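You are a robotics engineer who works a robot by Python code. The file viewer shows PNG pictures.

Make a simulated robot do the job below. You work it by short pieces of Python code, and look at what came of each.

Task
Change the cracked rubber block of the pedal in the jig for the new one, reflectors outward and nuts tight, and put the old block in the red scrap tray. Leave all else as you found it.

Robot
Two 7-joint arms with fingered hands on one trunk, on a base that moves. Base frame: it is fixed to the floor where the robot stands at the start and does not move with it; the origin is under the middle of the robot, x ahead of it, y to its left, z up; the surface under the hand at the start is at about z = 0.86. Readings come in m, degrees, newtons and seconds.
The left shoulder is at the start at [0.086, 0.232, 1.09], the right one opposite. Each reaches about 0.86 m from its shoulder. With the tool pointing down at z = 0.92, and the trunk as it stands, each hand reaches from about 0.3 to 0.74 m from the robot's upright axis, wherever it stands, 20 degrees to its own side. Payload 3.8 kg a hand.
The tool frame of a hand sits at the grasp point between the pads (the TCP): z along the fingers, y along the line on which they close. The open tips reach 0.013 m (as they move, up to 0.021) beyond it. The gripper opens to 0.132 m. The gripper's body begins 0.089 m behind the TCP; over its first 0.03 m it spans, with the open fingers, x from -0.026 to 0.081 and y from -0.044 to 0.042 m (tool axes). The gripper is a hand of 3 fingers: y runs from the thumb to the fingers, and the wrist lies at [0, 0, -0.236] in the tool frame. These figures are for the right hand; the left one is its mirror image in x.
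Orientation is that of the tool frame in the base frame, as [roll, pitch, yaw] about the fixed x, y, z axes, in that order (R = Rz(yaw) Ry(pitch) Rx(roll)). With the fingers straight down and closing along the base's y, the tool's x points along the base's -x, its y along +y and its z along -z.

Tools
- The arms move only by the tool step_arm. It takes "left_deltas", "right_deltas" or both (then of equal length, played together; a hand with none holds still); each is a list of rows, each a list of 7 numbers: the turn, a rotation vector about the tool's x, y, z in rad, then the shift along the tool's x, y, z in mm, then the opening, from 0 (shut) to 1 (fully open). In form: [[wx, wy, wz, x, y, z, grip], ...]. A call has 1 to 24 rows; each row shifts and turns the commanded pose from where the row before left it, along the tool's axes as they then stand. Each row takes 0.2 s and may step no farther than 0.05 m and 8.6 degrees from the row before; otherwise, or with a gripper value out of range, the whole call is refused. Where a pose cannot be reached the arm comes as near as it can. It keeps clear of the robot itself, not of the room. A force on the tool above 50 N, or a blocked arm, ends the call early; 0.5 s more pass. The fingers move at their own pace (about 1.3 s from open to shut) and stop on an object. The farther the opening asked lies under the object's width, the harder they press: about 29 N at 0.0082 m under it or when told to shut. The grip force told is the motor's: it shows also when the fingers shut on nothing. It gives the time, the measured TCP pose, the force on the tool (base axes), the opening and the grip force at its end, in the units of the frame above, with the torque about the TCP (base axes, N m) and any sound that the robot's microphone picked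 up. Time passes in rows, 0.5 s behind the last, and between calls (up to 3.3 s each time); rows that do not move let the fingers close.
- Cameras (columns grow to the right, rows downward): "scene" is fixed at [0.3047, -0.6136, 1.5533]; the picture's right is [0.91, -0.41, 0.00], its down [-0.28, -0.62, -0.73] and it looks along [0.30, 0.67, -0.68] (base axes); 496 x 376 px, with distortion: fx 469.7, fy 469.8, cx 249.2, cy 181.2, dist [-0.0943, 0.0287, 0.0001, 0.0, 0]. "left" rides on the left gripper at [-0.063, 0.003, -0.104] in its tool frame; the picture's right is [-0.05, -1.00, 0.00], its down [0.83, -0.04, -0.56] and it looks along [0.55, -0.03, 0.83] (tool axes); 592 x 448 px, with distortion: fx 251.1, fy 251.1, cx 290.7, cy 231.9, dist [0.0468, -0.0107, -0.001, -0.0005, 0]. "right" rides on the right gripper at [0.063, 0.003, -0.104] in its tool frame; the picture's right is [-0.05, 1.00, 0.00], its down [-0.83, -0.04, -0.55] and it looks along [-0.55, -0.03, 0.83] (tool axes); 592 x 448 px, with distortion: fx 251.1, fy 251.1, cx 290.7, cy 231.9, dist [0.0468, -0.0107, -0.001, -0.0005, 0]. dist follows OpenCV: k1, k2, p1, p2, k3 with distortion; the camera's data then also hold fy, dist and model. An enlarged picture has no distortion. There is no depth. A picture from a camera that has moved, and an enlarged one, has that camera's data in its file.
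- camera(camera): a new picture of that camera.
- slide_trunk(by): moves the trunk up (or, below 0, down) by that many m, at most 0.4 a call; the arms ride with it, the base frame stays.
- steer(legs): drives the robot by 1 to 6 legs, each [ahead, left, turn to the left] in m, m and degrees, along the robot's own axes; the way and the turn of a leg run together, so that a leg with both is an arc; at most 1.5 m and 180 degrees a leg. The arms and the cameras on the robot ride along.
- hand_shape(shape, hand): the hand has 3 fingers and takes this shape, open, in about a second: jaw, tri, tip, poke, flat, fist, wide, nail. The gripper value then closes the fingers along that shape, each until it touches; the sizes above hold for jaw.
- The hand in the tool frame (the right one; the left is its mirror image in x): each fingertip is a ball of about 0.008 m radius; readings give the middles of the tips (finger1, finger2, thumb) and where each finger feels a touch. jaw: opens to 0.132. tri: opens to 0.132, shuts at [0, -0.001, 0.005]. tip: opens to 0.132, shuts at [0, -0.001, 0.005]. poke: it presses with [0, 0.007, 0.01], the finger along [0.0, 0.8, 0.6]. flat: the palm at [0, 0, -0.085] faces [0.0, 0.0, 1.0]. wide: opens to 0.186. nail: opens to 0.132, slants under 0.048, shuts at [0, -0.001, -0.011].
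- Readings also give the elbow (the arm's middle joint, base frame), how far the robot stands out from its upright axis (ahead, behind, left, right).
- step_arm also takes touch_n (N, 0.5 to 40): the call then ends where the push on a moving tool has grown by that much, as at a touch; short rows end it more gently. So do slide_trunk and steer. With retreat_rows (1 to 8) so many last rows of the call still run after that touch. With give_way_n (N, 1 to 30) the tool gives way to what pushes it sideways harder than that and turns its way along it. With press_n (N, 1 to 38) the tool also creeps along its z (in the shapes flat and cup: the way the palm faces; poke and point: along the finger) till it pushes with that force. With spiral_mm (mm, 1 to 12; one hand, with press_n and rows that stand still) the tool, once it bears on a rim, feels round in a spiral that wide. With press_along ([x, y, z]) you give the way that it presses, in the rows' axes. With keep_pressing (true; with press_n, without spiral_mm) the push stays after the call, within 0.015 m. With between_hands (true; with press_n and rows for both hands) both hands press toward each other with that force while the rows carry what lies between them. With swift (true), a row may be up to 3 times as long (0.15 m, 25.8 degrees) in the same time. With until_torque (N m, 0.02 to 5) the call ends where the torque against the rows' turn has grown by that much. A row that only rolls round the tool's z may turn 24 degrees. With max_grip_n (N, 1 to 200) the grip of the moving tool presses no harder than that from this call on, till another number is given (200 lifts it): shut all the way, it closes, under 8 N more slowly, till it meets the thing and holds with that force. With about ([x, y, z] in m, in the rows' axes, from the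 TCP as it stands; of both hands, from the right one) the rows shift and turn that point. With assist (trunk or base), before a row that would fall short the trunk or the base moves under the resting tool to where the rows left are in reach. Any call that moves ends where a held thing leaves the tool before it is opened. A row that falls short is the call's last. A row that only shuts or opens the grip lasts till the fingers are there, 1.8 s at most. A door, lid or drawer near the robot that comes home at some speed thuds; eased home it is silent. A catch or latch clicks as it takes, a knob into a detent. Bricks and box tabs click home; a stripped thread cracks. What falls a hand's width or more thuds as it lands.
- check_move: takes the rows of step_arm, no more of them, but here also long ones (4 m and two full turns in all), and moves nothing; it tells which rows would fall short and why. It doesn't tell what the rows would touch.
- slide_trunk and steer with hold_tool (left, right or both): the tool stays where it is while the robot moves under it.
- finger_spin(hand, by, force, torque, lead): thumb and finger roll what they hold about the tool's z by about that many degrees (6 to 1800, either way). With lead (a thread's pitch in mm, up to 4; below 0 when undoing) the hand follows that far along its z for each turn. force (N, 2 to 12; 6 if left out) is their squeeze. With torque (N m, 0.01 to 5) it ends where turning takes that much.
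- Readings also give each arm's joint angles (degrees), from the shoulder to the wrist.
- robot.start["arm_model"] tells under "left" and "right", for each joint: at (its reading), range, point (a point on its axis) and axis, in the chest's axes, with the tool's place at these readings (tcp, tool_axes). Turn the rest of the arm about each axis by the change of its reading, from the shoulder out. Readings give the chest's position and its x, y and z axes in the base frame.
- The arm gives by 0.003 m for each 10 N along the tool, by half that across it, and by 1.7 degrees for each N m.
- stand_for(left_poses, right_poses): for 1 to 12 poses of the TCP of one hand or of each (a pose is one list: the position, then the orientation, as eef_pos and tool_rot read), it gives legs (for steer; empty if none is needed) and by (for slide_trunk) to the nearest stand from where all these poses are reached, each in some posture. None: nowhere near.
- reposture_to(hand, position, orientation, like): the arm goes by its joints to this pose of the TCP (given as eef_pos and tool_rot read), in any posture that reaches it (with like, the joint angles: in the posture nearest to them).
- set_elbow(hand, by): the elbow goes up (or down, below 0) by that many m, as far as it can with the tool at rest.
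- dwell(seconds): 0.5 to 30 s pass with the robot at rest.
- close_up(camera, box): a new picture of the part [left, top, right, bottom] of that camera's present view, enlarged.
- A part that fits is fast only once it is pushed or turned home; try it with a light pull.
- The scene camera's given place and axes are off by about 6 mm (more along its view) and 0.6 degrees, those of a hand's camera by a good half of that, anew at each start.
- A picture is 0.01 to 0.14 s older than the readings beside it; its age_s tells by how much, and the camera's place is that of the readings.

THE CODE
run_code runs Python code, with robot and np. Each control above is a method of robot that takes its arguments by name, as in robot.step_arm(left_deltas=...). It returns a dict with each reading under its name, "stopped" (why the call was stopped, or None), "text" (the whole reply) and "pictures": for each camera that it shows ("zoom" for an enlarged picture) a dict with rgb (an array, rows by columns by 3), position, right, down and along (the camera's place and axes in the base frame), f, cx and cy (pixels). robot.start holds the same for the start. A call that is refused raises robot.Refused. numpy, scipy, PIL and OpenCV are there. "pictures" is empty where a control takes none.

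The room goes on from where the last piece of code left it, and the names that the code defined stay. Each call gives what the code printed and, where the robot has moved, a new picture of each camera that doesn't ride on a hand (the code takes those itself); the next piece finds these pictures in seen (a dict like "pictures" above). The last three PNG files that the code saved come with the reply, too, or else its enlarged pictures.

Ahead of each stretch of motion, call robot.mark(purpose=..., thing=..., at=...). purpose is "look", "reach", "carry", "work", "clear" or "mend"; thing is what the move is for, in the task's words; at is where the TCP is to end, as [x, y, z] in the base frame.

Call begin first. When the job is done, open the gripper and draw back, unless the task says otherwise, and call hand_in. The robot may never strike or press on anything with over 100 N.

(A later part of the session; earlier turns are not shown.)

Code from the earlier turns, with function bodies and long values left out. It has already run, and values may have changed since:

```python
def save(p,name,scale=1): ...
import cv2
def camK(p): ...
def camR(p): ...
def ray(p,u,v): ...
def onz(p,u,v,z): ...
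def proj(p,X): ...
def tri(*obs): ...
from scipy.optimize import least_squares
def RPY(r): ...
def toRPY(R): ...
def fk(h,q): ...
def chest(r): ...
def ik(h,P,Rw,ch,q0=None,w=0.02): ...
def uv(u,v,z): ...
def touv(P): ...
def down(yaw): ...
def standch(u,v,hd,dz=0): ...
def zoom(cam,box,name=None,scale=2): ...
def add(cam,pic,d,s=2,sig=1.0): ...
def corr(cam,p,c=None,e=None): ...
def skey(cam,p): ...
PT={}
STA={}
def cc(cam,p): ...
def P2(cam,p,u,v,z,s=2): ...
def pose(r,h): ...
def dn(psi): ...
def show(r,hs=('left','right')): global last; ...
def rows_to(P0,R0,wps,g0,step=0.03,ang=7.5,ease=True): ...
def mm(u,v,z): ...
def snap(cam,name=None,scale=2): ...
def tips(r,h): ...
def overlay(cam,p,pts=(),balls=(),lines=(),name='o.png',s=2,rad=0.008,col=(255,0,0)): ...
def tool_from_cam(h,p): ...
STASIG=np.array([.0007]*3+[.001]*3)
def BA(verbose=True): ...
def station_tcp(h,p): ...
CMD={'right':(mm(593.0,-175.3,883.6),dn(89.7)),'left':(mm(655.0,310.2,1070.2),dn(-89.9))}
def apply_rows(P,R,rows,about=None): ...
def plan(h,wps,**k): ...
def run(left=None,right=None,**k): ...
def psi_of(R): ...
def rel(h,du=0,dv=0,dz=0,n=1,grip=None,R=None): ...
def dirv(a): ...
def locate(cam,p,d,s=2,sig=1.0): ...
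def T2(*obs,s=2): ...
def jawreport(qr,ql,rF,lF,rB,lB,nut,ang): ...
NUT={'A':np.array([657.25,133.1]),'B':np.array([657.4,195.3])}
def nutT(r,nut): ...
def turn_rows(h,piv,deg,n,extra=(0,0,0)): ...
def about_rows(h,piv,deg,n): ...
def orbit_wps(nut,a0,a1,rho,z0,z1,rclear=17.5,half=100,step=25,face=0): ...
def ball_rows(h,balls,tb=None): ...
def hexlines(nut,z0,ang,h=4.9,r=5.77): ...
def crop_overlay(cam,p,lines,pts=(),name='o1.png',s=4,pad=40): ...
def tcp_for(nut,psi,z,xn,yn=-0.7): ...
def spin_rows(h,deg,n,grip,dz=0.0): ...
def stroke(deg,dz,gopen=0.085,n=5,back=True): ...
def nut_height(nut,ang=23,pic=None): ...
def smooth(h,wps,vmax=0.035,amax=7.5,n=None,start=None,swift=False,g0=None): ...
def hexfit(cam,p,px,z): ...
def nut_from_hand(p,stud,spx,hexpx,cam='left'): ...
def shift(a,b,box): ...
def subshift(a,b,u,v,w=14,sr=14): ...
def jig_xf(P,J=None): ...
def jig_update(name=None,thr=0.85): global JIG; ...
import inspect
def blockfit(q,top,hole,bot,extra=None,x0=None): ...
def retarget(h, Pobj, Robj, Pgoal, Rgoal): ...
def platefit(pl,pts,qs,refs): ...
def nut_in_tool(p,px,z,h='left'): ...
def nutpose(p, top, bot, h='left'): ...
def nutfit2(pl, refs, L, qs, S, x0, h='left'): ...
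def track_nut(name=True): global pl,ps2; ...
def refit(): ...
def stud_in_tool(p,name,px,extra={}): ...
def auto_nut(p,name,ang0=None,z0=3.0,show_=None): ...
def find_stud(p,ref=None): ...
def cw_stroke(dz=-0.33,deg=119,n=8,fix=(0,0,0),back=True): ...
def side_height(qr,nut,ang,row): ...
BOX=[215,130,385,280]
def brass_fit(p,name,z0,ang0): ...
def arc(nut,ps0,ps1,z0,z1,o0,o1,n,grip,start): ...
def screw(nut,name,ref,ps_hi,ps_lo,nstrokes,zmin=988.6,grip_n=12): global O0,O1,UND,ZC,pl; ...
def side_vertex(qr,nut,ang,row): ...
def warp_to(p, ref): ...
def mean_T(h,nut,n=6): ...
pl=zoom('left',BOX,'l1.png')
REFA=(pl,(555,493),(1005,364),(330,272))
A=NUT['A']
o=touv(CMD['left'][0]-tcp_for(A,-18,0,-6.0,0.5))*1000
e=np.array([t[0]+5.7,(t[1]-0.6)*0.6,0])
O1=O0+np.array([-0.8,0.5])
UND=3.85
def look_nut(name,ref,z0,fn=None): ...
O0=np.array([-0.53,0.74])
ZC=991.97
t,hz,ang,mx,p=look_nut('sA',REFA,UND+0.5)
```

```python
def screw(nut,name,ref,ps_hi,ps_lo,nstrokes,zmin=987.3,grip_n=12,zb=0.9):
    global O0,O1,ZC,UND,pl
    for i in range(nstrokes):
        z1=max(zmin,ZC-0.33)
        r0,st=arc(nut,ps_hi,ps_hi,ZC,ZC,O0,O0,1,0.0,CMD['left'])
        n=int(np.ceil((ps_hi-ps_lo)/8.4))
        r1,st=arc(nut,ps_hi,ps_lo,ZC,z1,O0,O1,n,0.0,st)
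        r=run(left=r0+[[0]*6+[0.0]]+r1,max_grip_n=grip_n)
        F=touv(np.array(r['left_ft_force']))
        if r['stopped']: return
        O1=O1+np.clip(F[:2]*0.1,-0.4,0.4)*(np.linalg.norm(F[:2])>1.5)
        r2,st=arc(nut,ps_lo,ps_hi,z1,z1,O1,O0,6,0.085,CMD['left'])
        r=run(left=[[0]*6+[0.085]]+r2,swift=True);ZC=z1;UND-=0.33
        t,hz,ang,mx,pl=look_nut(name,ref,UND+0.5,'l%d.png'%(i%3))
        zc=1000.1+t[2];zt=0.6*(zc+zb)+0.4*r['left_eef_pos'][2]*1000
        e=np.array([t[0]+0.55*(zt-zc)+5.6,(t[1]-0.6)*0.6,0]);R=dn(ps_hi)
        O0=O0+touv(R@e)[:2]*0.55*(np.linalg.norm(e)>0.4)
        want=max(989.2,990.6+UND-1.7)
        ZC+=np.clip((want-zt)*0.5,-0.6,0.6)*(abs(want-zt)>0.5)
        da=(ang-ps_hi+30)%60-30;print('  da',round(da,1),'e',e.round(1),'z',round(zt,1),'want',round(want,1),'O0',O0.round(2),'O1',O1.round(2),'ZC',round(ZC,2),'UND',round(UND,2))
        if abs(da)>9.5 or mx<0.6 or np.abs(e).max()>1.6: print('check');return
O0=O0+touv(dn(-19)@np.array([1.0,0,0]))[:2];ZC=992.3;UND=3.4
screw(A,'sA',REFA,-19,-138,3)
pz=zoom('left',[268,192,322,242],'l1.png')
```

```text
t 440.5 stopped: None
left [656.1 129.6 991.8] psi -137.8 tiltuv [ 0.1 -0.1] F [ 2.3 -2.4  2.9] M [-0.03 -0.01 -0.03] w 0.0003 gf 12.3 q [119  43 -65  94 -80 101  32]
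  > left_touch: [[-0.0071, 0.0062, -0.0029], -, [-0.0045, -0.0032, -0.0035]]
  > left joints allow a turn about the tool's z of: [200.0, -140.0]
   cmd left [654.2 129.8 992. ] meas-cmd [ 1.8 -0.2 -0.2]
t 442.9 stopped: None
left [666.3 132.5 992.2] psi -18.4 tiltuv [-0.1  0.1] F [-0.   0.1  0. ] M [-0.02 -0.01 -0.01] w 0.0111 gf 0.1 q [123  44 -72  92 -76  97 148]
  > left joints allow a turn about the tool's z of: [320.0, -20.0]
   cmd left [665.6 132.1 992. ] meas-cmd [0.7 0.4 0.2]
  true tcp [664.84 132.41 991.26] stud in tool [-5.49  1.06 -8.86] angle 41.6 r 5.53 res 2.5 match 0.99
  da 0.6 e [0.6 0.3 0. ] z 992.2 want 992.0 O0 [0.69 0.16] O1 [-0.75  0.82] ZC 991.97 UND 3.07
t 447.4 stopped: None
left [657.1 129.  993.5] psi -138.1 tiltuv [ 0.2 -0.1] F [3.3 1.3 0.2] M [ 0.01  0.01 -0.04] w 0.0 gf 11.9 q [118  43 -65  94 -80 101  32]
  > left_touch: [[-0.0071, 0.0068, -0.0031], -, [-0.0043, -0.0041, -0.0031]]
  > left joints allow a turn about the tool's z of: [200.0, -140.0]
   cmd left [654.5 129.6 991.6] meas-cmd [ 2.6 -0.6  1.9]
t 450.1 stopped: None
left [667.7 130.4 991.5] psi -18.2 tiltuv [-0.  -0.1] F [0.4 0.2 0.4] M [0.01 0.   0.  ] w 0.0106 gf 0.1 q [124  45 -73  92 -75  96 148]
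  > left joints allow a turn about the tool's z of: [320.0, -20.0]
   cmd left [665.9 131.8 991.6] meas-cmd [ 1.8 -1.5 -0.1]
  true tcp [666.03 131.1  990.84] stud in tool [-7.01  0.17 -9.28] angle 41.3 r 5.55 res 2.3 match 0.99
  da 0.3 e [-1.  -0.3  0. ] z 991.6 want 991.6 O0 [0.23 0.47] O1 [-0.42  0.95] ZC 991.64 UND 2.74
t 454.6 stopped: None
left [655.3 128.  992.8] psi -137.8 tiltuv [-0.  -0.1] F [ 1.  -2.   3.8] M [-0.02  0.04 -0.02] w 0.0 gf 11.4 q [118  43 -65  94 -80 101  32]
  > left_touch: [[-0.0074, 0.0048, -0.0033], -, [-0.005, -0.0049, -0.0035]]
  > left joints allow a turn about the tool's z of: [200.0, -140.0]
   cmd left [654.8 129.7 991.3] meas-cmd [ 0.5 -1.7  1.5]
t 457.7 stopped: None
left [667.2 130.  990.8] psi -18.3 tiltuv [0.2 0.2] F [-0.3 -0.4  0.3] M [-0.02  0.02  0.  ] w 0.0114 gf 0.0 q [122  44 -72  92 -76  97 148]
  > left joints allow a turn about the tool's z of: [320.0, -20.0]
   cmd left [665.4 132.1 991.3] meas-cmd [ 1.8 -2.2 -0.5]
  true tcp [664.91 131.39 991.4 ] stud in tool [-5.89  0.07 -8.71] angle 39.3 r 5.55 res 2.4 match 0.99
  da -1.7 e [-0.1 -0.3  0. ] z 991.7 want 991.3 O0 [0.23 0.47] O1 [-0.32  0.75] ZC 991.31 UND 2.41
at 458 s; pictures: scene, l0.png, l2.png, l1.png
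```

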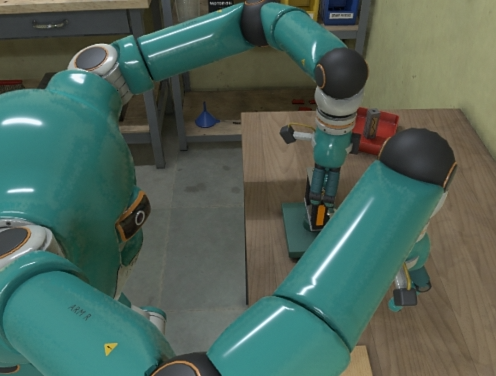

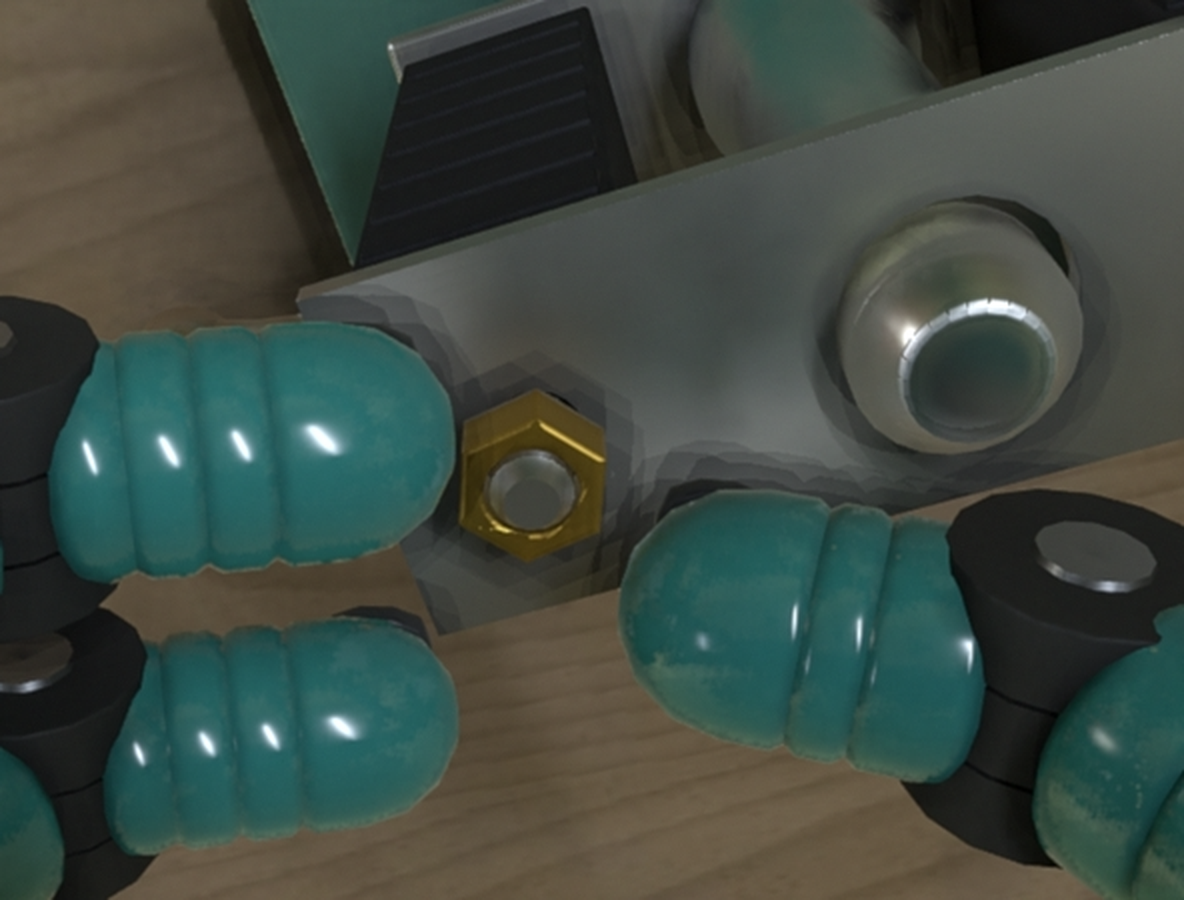

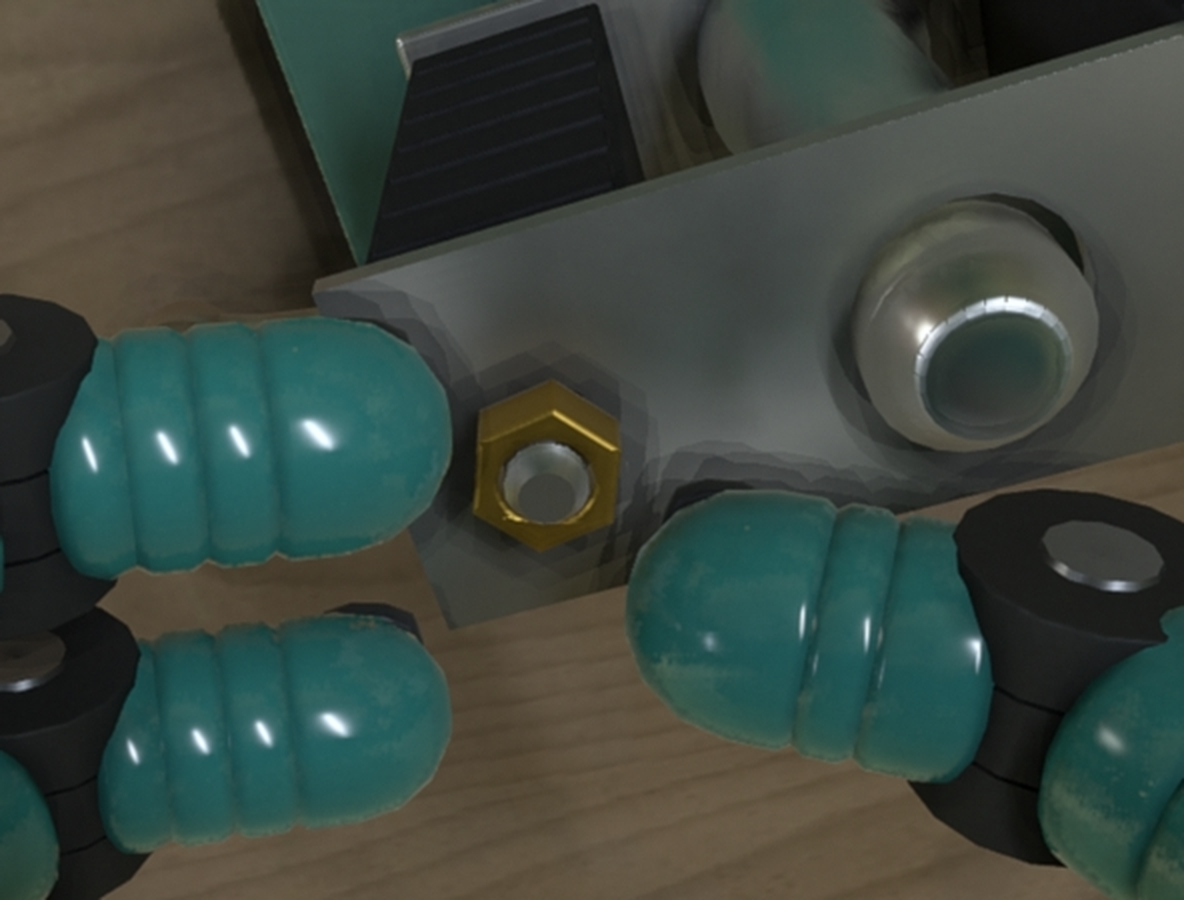

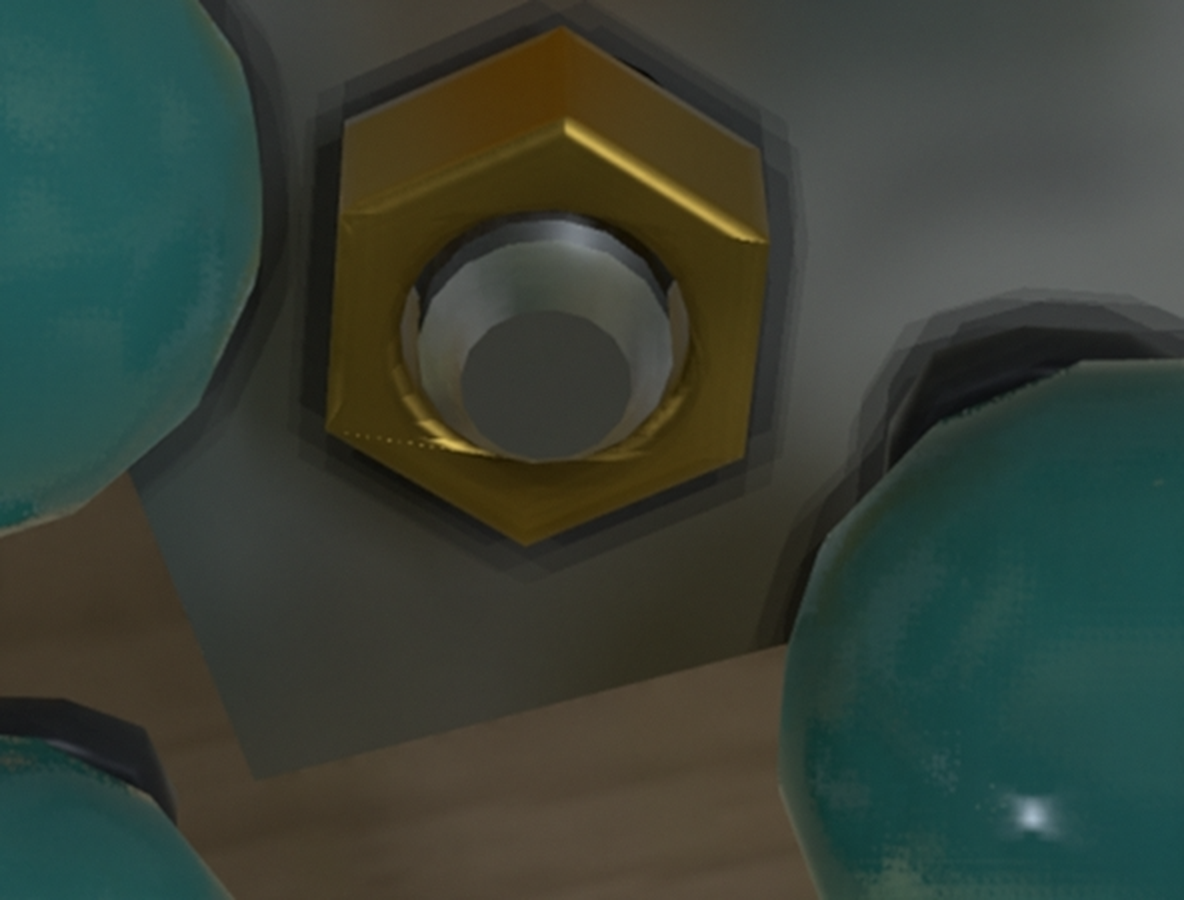

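```python
screw(A,'sA',REFA,-19,-138,4)
pz=zoom('left',[268,190,322,240],'l1.png')
```

```text
t 462.1 stopped: None
left [656.9 129.1 993. ] psi -137.7 tiltuv [ 0.3 -0.1] F [-0.9 -0.3  4.7] M [ 0.03 -0.01  0.02] w 0.0002 gf 12.1 q [119  43 -65  94 -80 101  32]
  > left_touch: [[-0.0071, 0.0065, -0.0021], -, [-0.0051, -0.0041, -0.0027]]
  > left joints allow a turn about the tool's z of: [200.0, -140.0]
   cmd left [654.9 129.5 991. ] meas-cmd [ 2.  -0.4  2. ]
t 465.2 stopped: None
left [665.5 132.4 992.7] psi -18.4 tiltuv [-0.   0.2] F [ 0.3 -0.2  0.2] M [ 0.06 -0.01 -0.01] w 0.0108 gf 0.0 q [123  44 -72  92 -76  96 148]
  > left joints allow a turn about the tool's z of: [320.0, -20.0]
   cmd left [665.4 132.1 991. ] meas-cmd [0.1 0.2 1.7]
  true tcp [664.32 132.29 991.7 ] stud in tool [-5.05  0.74 -8.41] angle 39.7 r 5.53 res 2.2 match 0.98
  da -1.3 e [1.1 0.1 0. ] z 992.6 want 991.0 O0 [0.77 0.23] O1 [-0.32  0.75] ZC 990.38 UND 2.08
t 469.2 stopped: None
left [656.  128.4 992.4] psi -137.7 tiltuv [ 0.1 -0.1] F [1.2 1.  2.5] M [-0.02 -0.02 -0.03] w 0.0 gf 12.3 q [118  43 -65  94 -80 101  32]
  > left_touch: [[-0.0065, 0.0054, -0.0019], -, [-0.005, -0.0039, -0.0027]]
  > left joints allow a turn about the tool's z of: [200.0, -140.0]
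   cmd left [654.9 129.5 990. ] meas-cmd [ 1.1 -1.1  2.4]
t 471.9 stopped: None
left [667.9 131.4 992.5] psi -18.5 tiltuv [ 0.5 -0.2] F [-0.2  0.8 -0.5] M [-0.04  0.01  0.02] w 0.0117 gf 0.0 q [124  45 -74  92 -75  95 148]
  > left joints allow a turn about the tool's z of: [320.0, -20.0]
   cmd left [666.  131.9 990. ] meas-cmd [ 2.  -0.5  2.5]
  true tcp [666.55 132.1  991.86] stud in tool [-7.15  1.29 -8.3 ] angle 39.4 r 5.54 res 1.8 match 0.99
  da -1.6 e [-1.1  0.4  0. ] z 992.6 want 990.6 O0 [0.13 0.21] O1 [-0.2   0.85] ZC 989.45 UND 1.75
t 476.4 stopped: None
left [656.5 128.1 991.6] psi -137.6 tiltuv [ 0.1 -0.1] F [-0.3 -4.7  0.9] M [ 0.   -0.03  0.01] w 0.0 gf 12.1 q [119  43 -65  94 -80 101  32]
  > left_touch: [[-0.0069, 0.006, -0.0033], -, [-0.0046, -0.0041, -0.0043]]
  > left joints allow a turn about the tool's z of: [200.0, -140.0]
   cmd left [655.  129.6 989.1] meas-cmd [ 1.5 -1.5  2.5]
t 479.3 stopped: None
left [665.3 131.8 991.6] psi -18.2 tiltuv [0.  0.1] F [-0.6 -0.5  0.2] M [-0.   -0.02  0.01] w 0.0112 gf 0.2 q [123  44 -72  92 -76  97 149]
  > left joints allow a turn about the tool's z of: [320.0, -20.0]
   cmd left [665.3 131.9 989.1] meas-cmd [-0.1 -0.1  2.5]
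  true tcp [664.47 131.21 990.28] stud in tool [-5.51 -0.28 -9.83] angle 41.9 r 5.56 res 2.5 match 0.99
  da 0.9 e [ 0.7 -0.5  0. ] z 991.3 want 990.3 O0 [0.57 0.37] O1 [-0.23  0.45] ZC 988.61 UND 1.42
t 484.1 stopped: None
left [655.2 128.1 991.8] psi -137.7 tiltuv [ 0.1 -0.1] F [ 0.7 -0.8  5.8] M [ 0.03 -0.01  0.04] w 0.0 gf 12.0 q [118  43 -64  94 -80 102  32]
  > left_touch: [[-0.0066, 0.0063, -0.002], -, [-0.0044, -0.0044, -0.0042]]
  > left joints allow a turn about the tool's z of: [200.0, -140.0]
   cmd left [655.  129.2 988.3] meas-cmd [ 0.2 -1.1  3.5]
t 487.1 stopped: None
left [666.9 131.5 990.3] psi -18.1 tiltuv [ 0.1 -0. ] F [ 0.3 -0.4 -0.1] M [ 0.01 -0.04  0.02] w 0.0109 gf 0.1 q [127  46 -77  92 -73  93 148]
  > left joints allow a turn about the tool's z of: [320.0, -30.0]
   cmd left [665.8 132.  988.3] meas-cmd [ 1.2 -0.6  2. ]
  true tcp [666.02 131.44 989.69] stud in tool [ -6.92   0.45 -10.42] angle 39.4 r 5.55 res 2.2 match 0.99
  da -1.6 e [-0.9 -0.1  0. ] z 990.5 want 990.0 O0 [0.13 0.57] O1 [-0.23  0.45] ZC 988.28 UND 1.09
at 487 s; pictures: scene, l2.png, l0.png, l1.png
```

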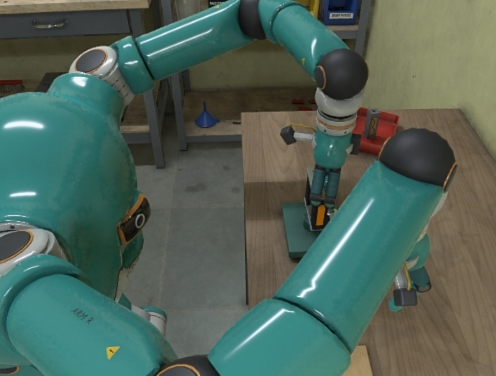

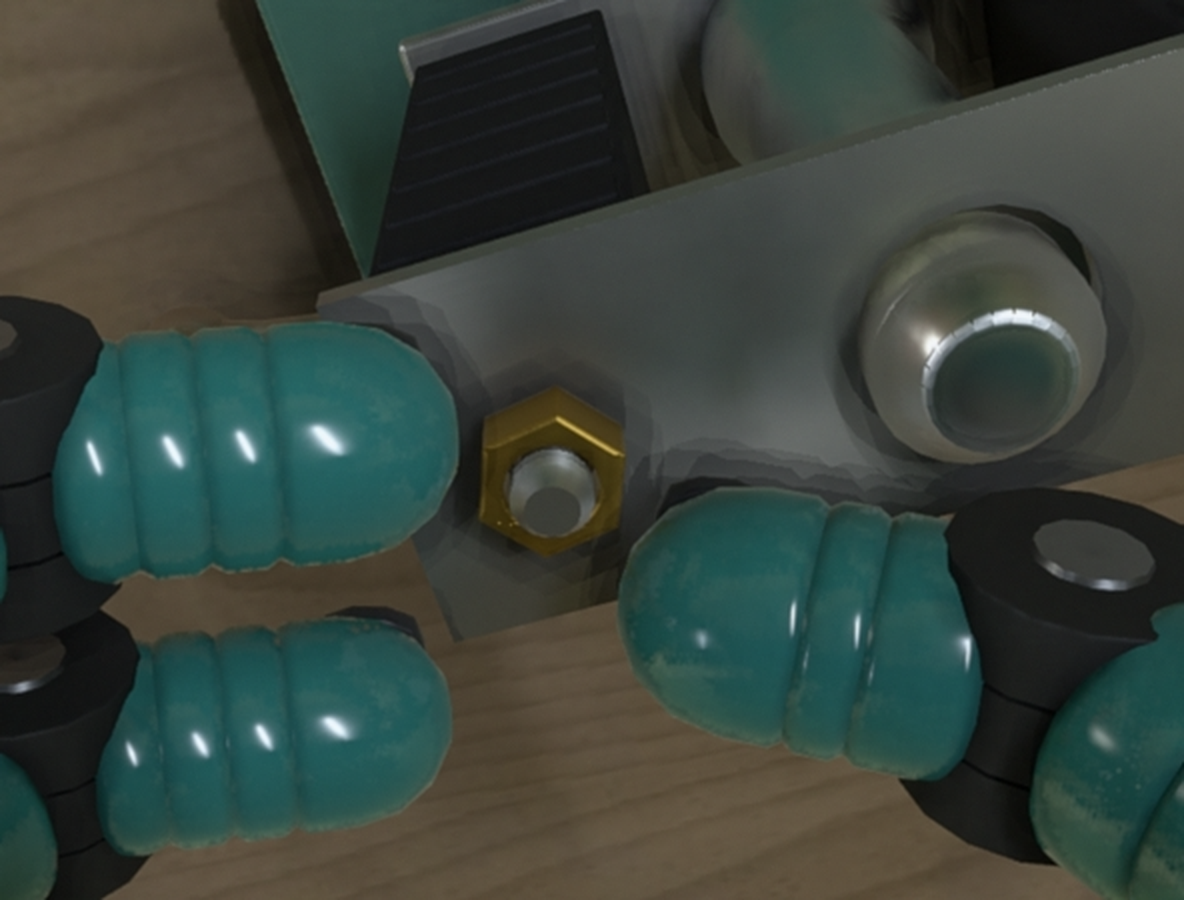

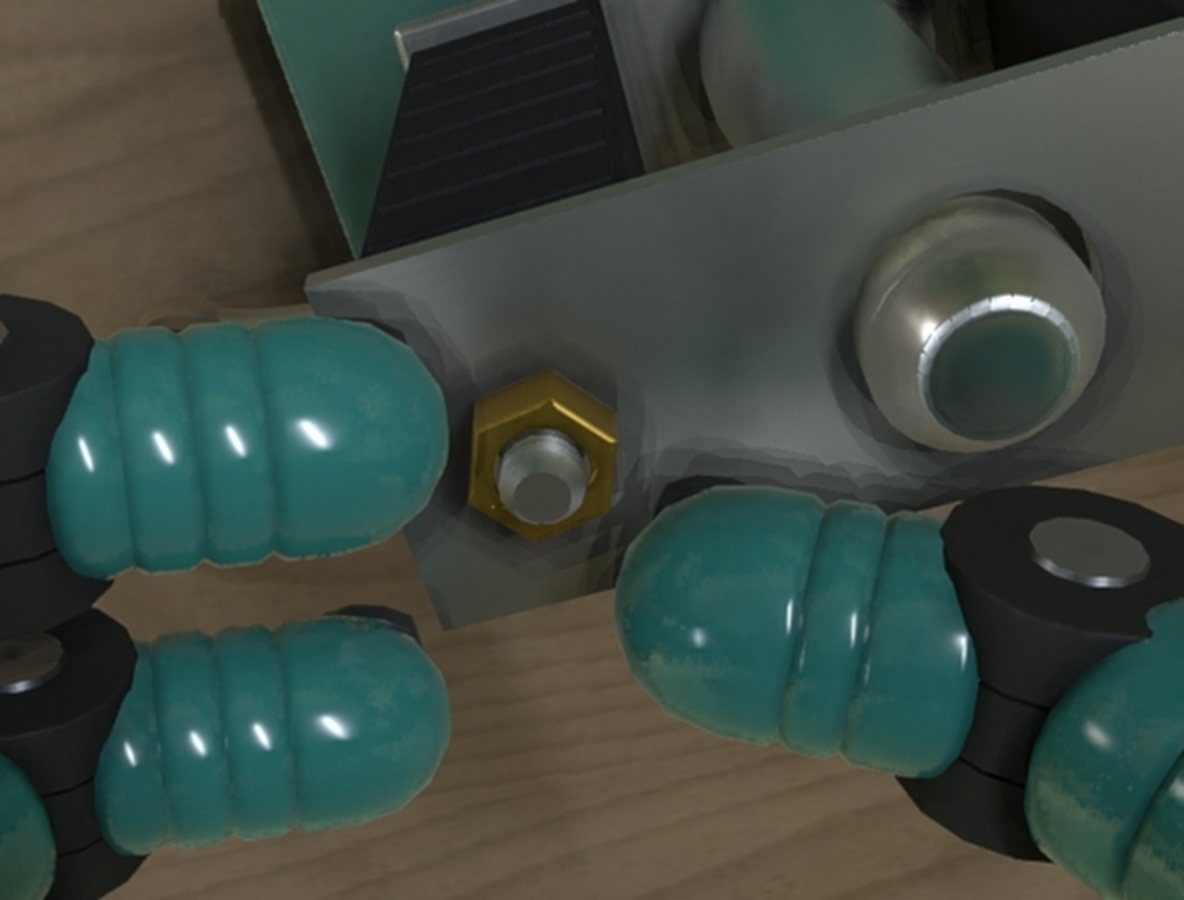

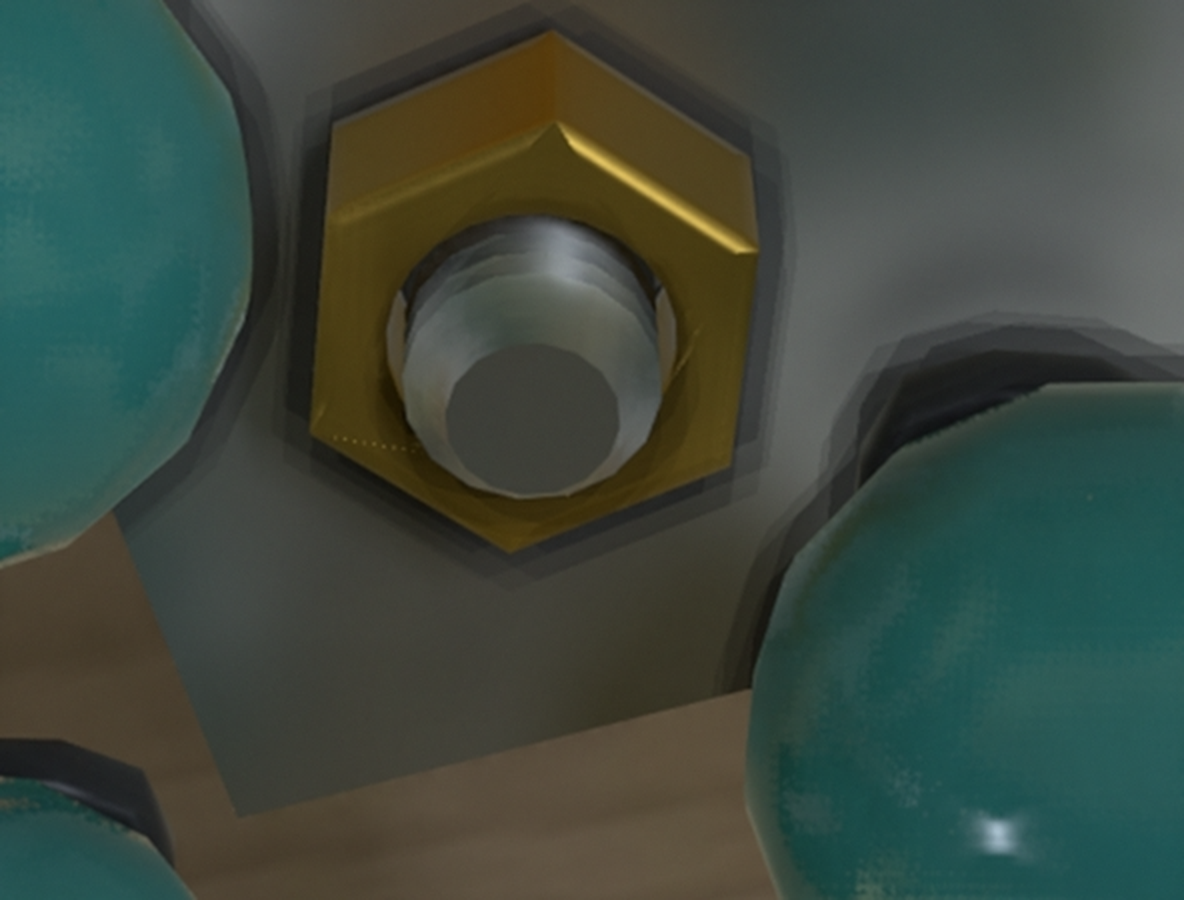

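```python
src=inspect.getsource(screw).replace('*0.55*(np.linalg.norm(e)>0.4)','*0.3*(np.linalg.norm(e)>0.5)').replace('want=max(989.2','want=max(989.0')
exec(src)
O0=np.array([0.25,0.5])
screw(A,'sA',REFA,-19,-138,4,zmin=987.0)
pz=zoom('left',[268,190,322,240],'l1.png')
```

```text
t 491.5 stopped: None
left [655.7 129.5 991.3] psi -137.7 tiltuv [ 0.3 -0.2] F [ 1.2 -0.9  6.3] M [ 0.05 -0.03  0.02] w 0.0001 gf 12.3 q [120  44 -67  95 -78  99  32]
  > left_touch: [[-0.0072, 0.0058, -0.0033], -, [-0.0049, -0.0037, -0.0036]]
  > left joints allow a turn about the tool's z of: [200.0, -140.0]
   cmd left [655.  129.2 987.9] meas-cmd [0.7 0.3 3.4]
t 494.6 stopped: None
left [666.4 133.2 991.9] psi -18.2 tiltuv [-0.   0.2] F [-1.4  0.1 -0.4] M [ 0.   -0.03  0.03] w 0.0108 gf 0.0 q [125  45 -75  92 -74  94 148]
  > left joints allow a turn about the tool's z of: [320.0, -30.0]
   cmd left [665.4 132.2 987.9] meas-cmd [1. 1. 4.]
  true tcp [665.69 132.97 990.3 ] stud in tool [-6.12  1.78 -9.82] angle 39.1 r 5.52 res 2.1 match 0.99
  da -1.9 e [0.1 0.7 0. ] z 991.5 want 989.7 O0 [0.22 0.29] O1 [-0.1   0.37] ZC 987.35 UND 0.76
t 499.0 stopped: None
left [655.8 128.8 989.7] psi -137.3 tiltuv [ 0.4 -0.2] F [ 3.6 -1.   1.2] M [ 0.02  0.06 -0.02] w 0.0002 gf 12.1 q [119  43 -67  95 -79  99  32]
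  > left_touch: [[-0.007, 0.0058, -0.0027], -, [-0.006, -0.0036, -0.0025]]
  > left joints allow a turn about the tool's z of: [200.0, -140.0]
   cmd left [655.1 129.1 987. ] meas-cmd [ 0.7 -0.3  2.7]
t 501.5 stopped: None
left [666.  131.4 991.2] psi -18.0 tiltuv [ 0.2 -0.3] F [-0.4  0.   0.8] M [-0.05 -0.02  0.01] w 0.011 gf 0.0 q [124  45 -75  92 -75  94 148]
  > left joints allow a turn about the tool's z of: [320.0, -30.0]
   cmd left [665.4 132.  987. ] meas-cmd [ 0.6 -0.6  4.2]
  true tcp [665.21 131.61 990.22] stud in tool [-6.02  0.37 -9.93] angle 39.9 r 5.55 res 2.7 match 0.99
  da -1.1 e [ 0.1 -0.1  0. ] z 991.1 want 989.3 O0 [0.22 0.29] O1 [0.25 0.27] ZC 986.42 UND 0.43
t 506.0 stopped: None
left [656.1 128.1 990.2] psi -137.7 tiltuv [-0.  -0.1] F [-0.9 -1.2  2.6] M [ 0.08 -0.04  0.01] w 0.0001 gf 12.4 q [118  43 -66  94 -80 100  32]
  > left_touch: [[-0.0067, 0.0051, -0.0029], -, [-0.0055, -0.0043, -0.0025]]
  > left joints allow a turn about the tool's z of: [200.0, -140.0]
   cmd left [655.5 129.  987. ] meas-cmd [ 0.6 -0.9  3.2]
t 508.5 stopped: None
left [665.4 130.5 988.7] psi -18.1 tiltuv [0.1 0.2] F [-0.2 -0.3  0.1] M [-0.01  0.01 -0.04] w 0.0113 gf 0.0 q [125  45 -76  92 -74  94 148]
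  > left joints allow a turn about the tool's z of: [320.0, -60.0]
   cmd left [665.4 132.  987. ] meas-cmd [-0.  -1.5  1.7]
  true tcp [664.88 131.41 988.57] stud in tool [ -5.88   0.   -11.53] angle 42.1 r 5.57 res 2.0 match 0.99
  da 1.1 e [ 0.  -0.4  0. ] z 989.2 want 989.0 O0 [0.22 0.29] O1 [0.16 0.14] ZC 987.0 UND 0.1
t 513.0 stopped: None
left [656.8 128.8 988.1] psi -137.3 tiltuv [0.1 0.2] F [-1.3  0.4  3.6] M [ 0.04 -0.    0.02] w 0.0007 gf 12.0 q [119  43 -67  94 -79 100  32]
  > left_touch: [[-0.0073, 0.0066, -0.0023], -, [-0.0048, -0.0043, -0.0042]]
  > left joints allow a turn about the tool's z of: [200.0, -140.0]
   cmd left [655.4 128.9 987. ] meas-cmd [ 1.4 -0.1  1.1]
t 515.5 stopped: None
left [667.6 131.9 988.3] psi -18.3 tiltuv [0.1 0.2] F [0.4 0.1 0.4] M [ 0.05 -0.02  0.  ] w 0.0114 gf 0.0 q [126  45 -76  92 -74  94 148]
  > left joints allow a turn about the tool's z of: [320.0, -30.0]
   cmd left [665.4 132.  987. ] meas-cmd [ 2.2 -0.   1.3]
  true tcp [666.05 132.95 988.46] stud in tool [ -6.48   1.89 -11.66] angle 8.1 r 5.54 res 5.6 match 0.97
  da 27.1 e [-0.6  0.8  0. ] z 988.9 want 989.0 O0 [-0.03  0.13] O1 [0.16 0.14] ZC 987.0 UND -0.23
check
at 515 s; pictures: scene, l2.png, l0.png, l1.png
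```

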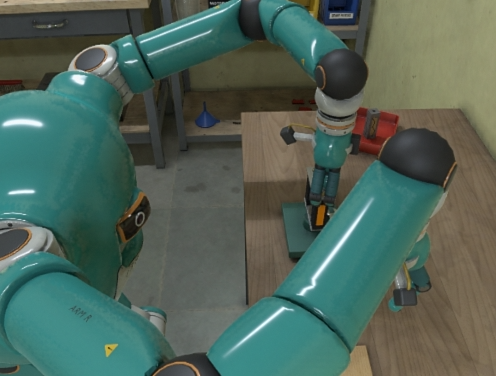

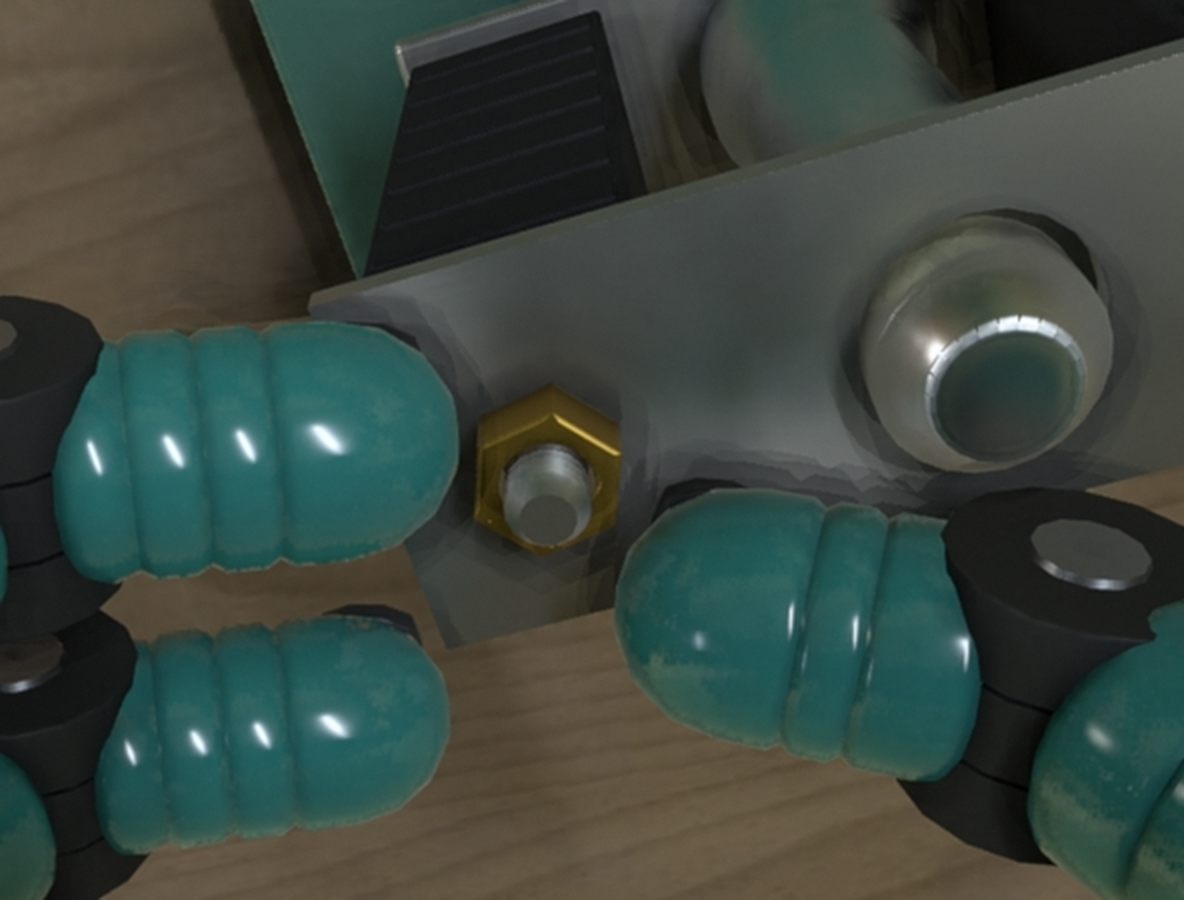

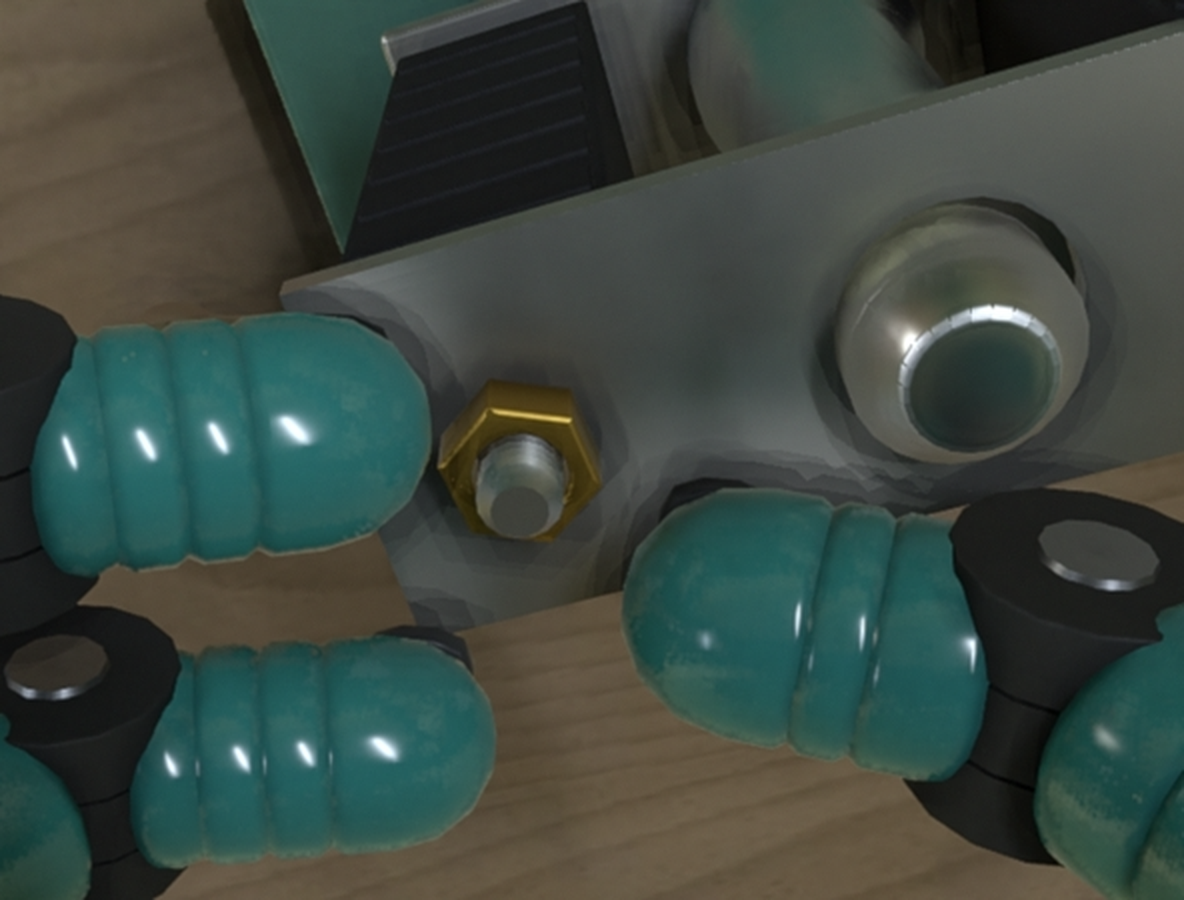

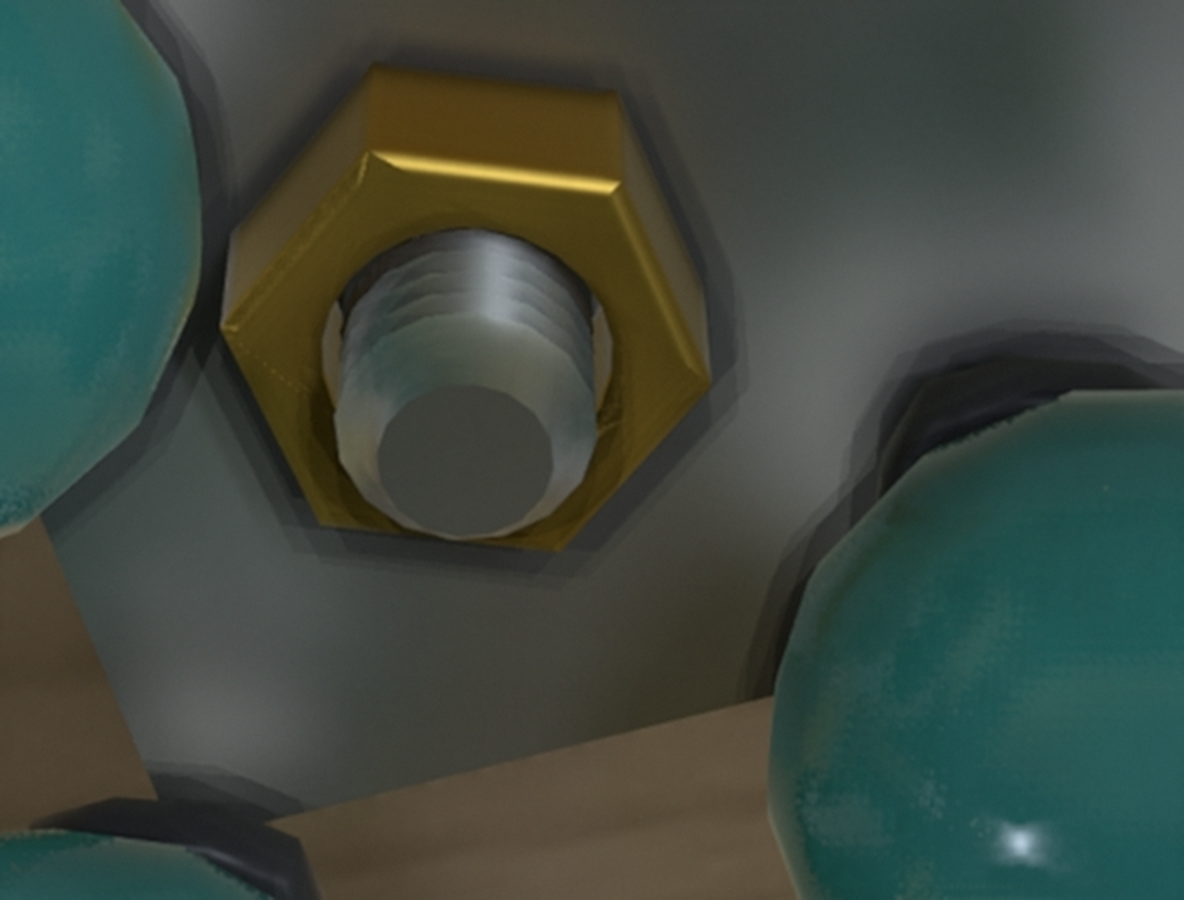

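```python
ZC=987.5
r2,st=arc(A,-19,-50,ZC,ZC,O0,O0*0.7+O1*0.3,4,0.085,CMD['left'])
r=run(left=r2+[[0]*6+[0.085]])
t,hz,ang,mx,pl=(None,)*5
pl=zoom('left',BOX,'l0.png')
pr=zoom('right',[305,378,350,418],'r1.png')
print([l for l in r['text'].split('\n') if l.startswith('left_finger')])
```

```text
t 517.0 stopped: None
left [666.4 128.8 990. ] psi -49.4 tiltuv [0.1 0.1] F [ 0.2 -0.5  0.3] M [-0.02  0.    0.02] w 0.0115 gf 0.1 q [124  44 -73  92 -76  96 118]
  > left joints allow a turn about the tool's z of: [290.0, -60.0]
   cmd left [663.6 129.  987.5] meas-cmd [ 2.8 -0.2  2.5]
['left_finger_force: 0.1', 'left_fingertips: [[-0.0128, 0.0136, -0.0102], [0.0125, 0.0125, -0.0105], [-0.0003, -0.0149, -0.012]]']
at 517 s; pictures: scene, l0.png, r1.png
```

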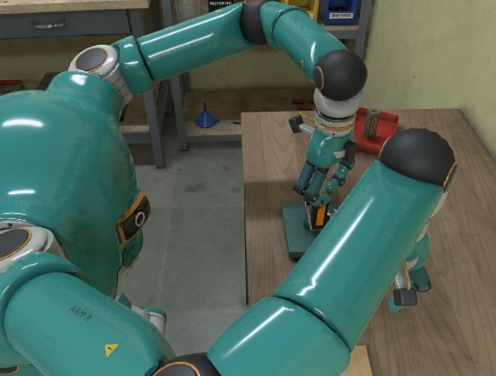

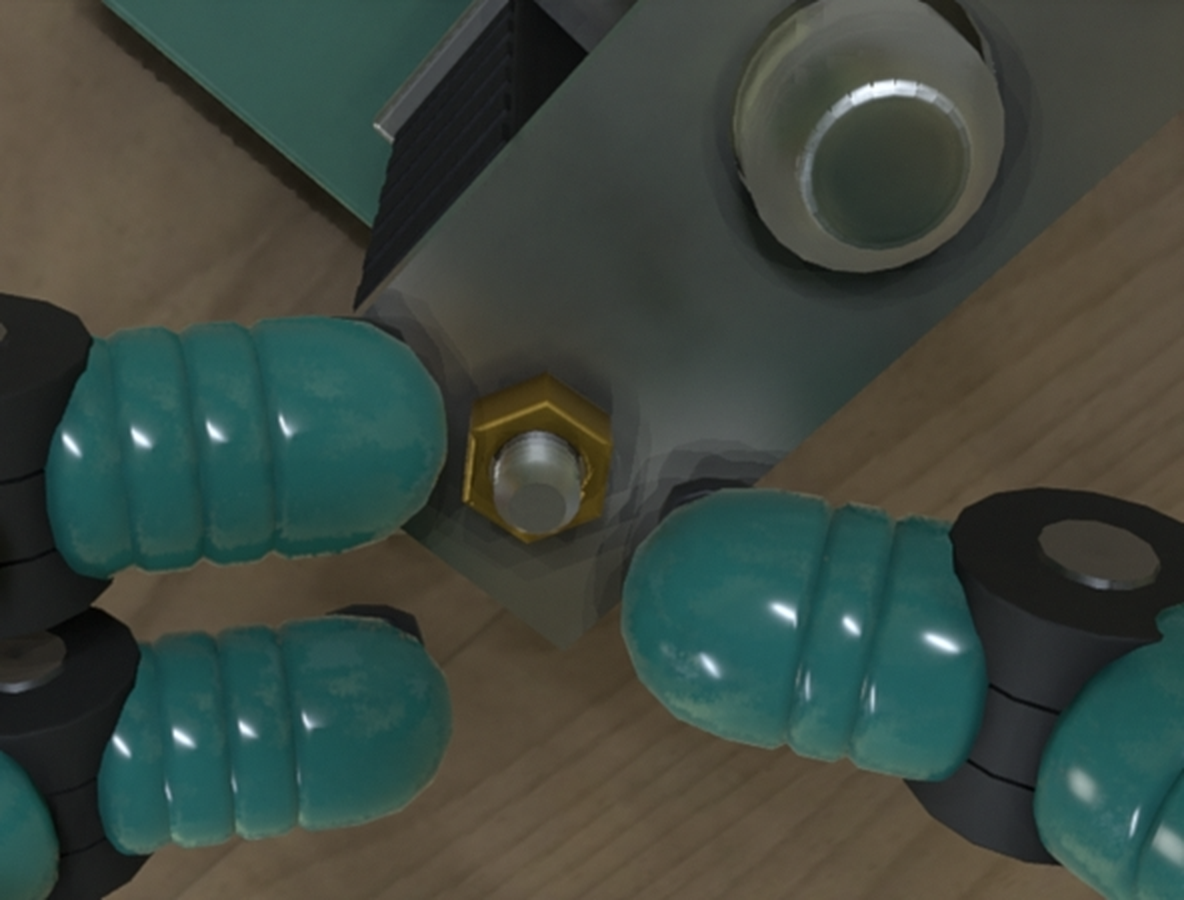

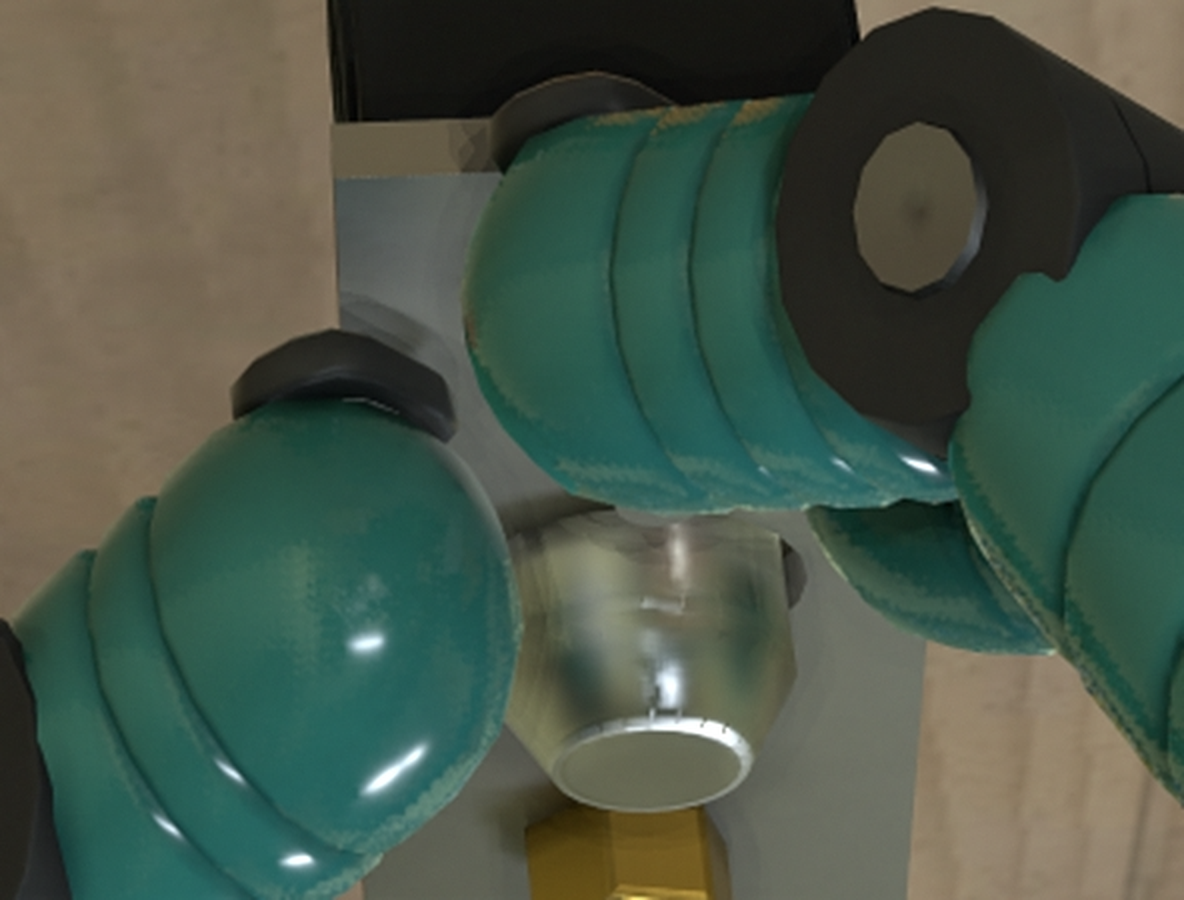

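```python
r=run(left=[[0,0,0,-0.4,0,0.7,0.085],[0]*6+[0.0]],max_grip_n=12)
r=run(left=spin_rows('left',-30,8,0.0,0)+[[0]*6+[0.0]]*2,about=[-0.006,0.0007,0],until_torque=0.12)
print(r['left_moment'],[l for l in r['text'].split('\n') if l.startswith('left_finger')])
pl0=zoom('left',BOX,'l1.png')
```

```text
t 518.5 stopped: None
left [664.8 129.3 990.6] psi -49.3 tiltuv [0.1 0.1] F [1.1 0.3 1. ] M [ 0.01  0.03 -0.03] w 0.0011 gf 11.9 q [124  44 -73  92 -76  96 118]
  > left_touch: [[-0.007, 0.005, -0.0041], -, [-0.0035, -0.0053, -0.004]]
  > left joints allow a turn about the tool's z of: [290.0, -60.0]
   cmd left [663.4 129.3 986.8] meas-cmd [ 1.5 -0.1  3.8]
t 521.4 stopped: None
left [662.5 128.9 987.8] psi -79.1 tiltuv [0.2 0. ] F [2.5 4.6 3.8] M [ 0.02 -0.01 -0.01] w 0.0001 gf 11.7 q [122  44 -71  93 -77  97  89]
  > left_mean force: [2.75, 1.91, 3.36]
  > left_touch: [[-0.0073, 0.0054, -0.0026], -, [-0.0037, -0.0037, -0.004]]
  > right_mean force: [0.14, -0.07, -0.15]
  > left joints allow a turn about the tool's z of: [260.0, -120.0]
   cmd left [660.7 127.7 986.8] meas-cmd [1.8 1.3 1. ]
[0.01, -0.02, -0.01] ['left_finger_force: 11.7', 'left_fingertips: [[-0.0131, 0.0112, -0.0096], [0.0117, 0.0022, -0.0145], [-0.0001, -0.0095, -0.0122]]']
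at 521 s; pictures: scene, l1.png
```

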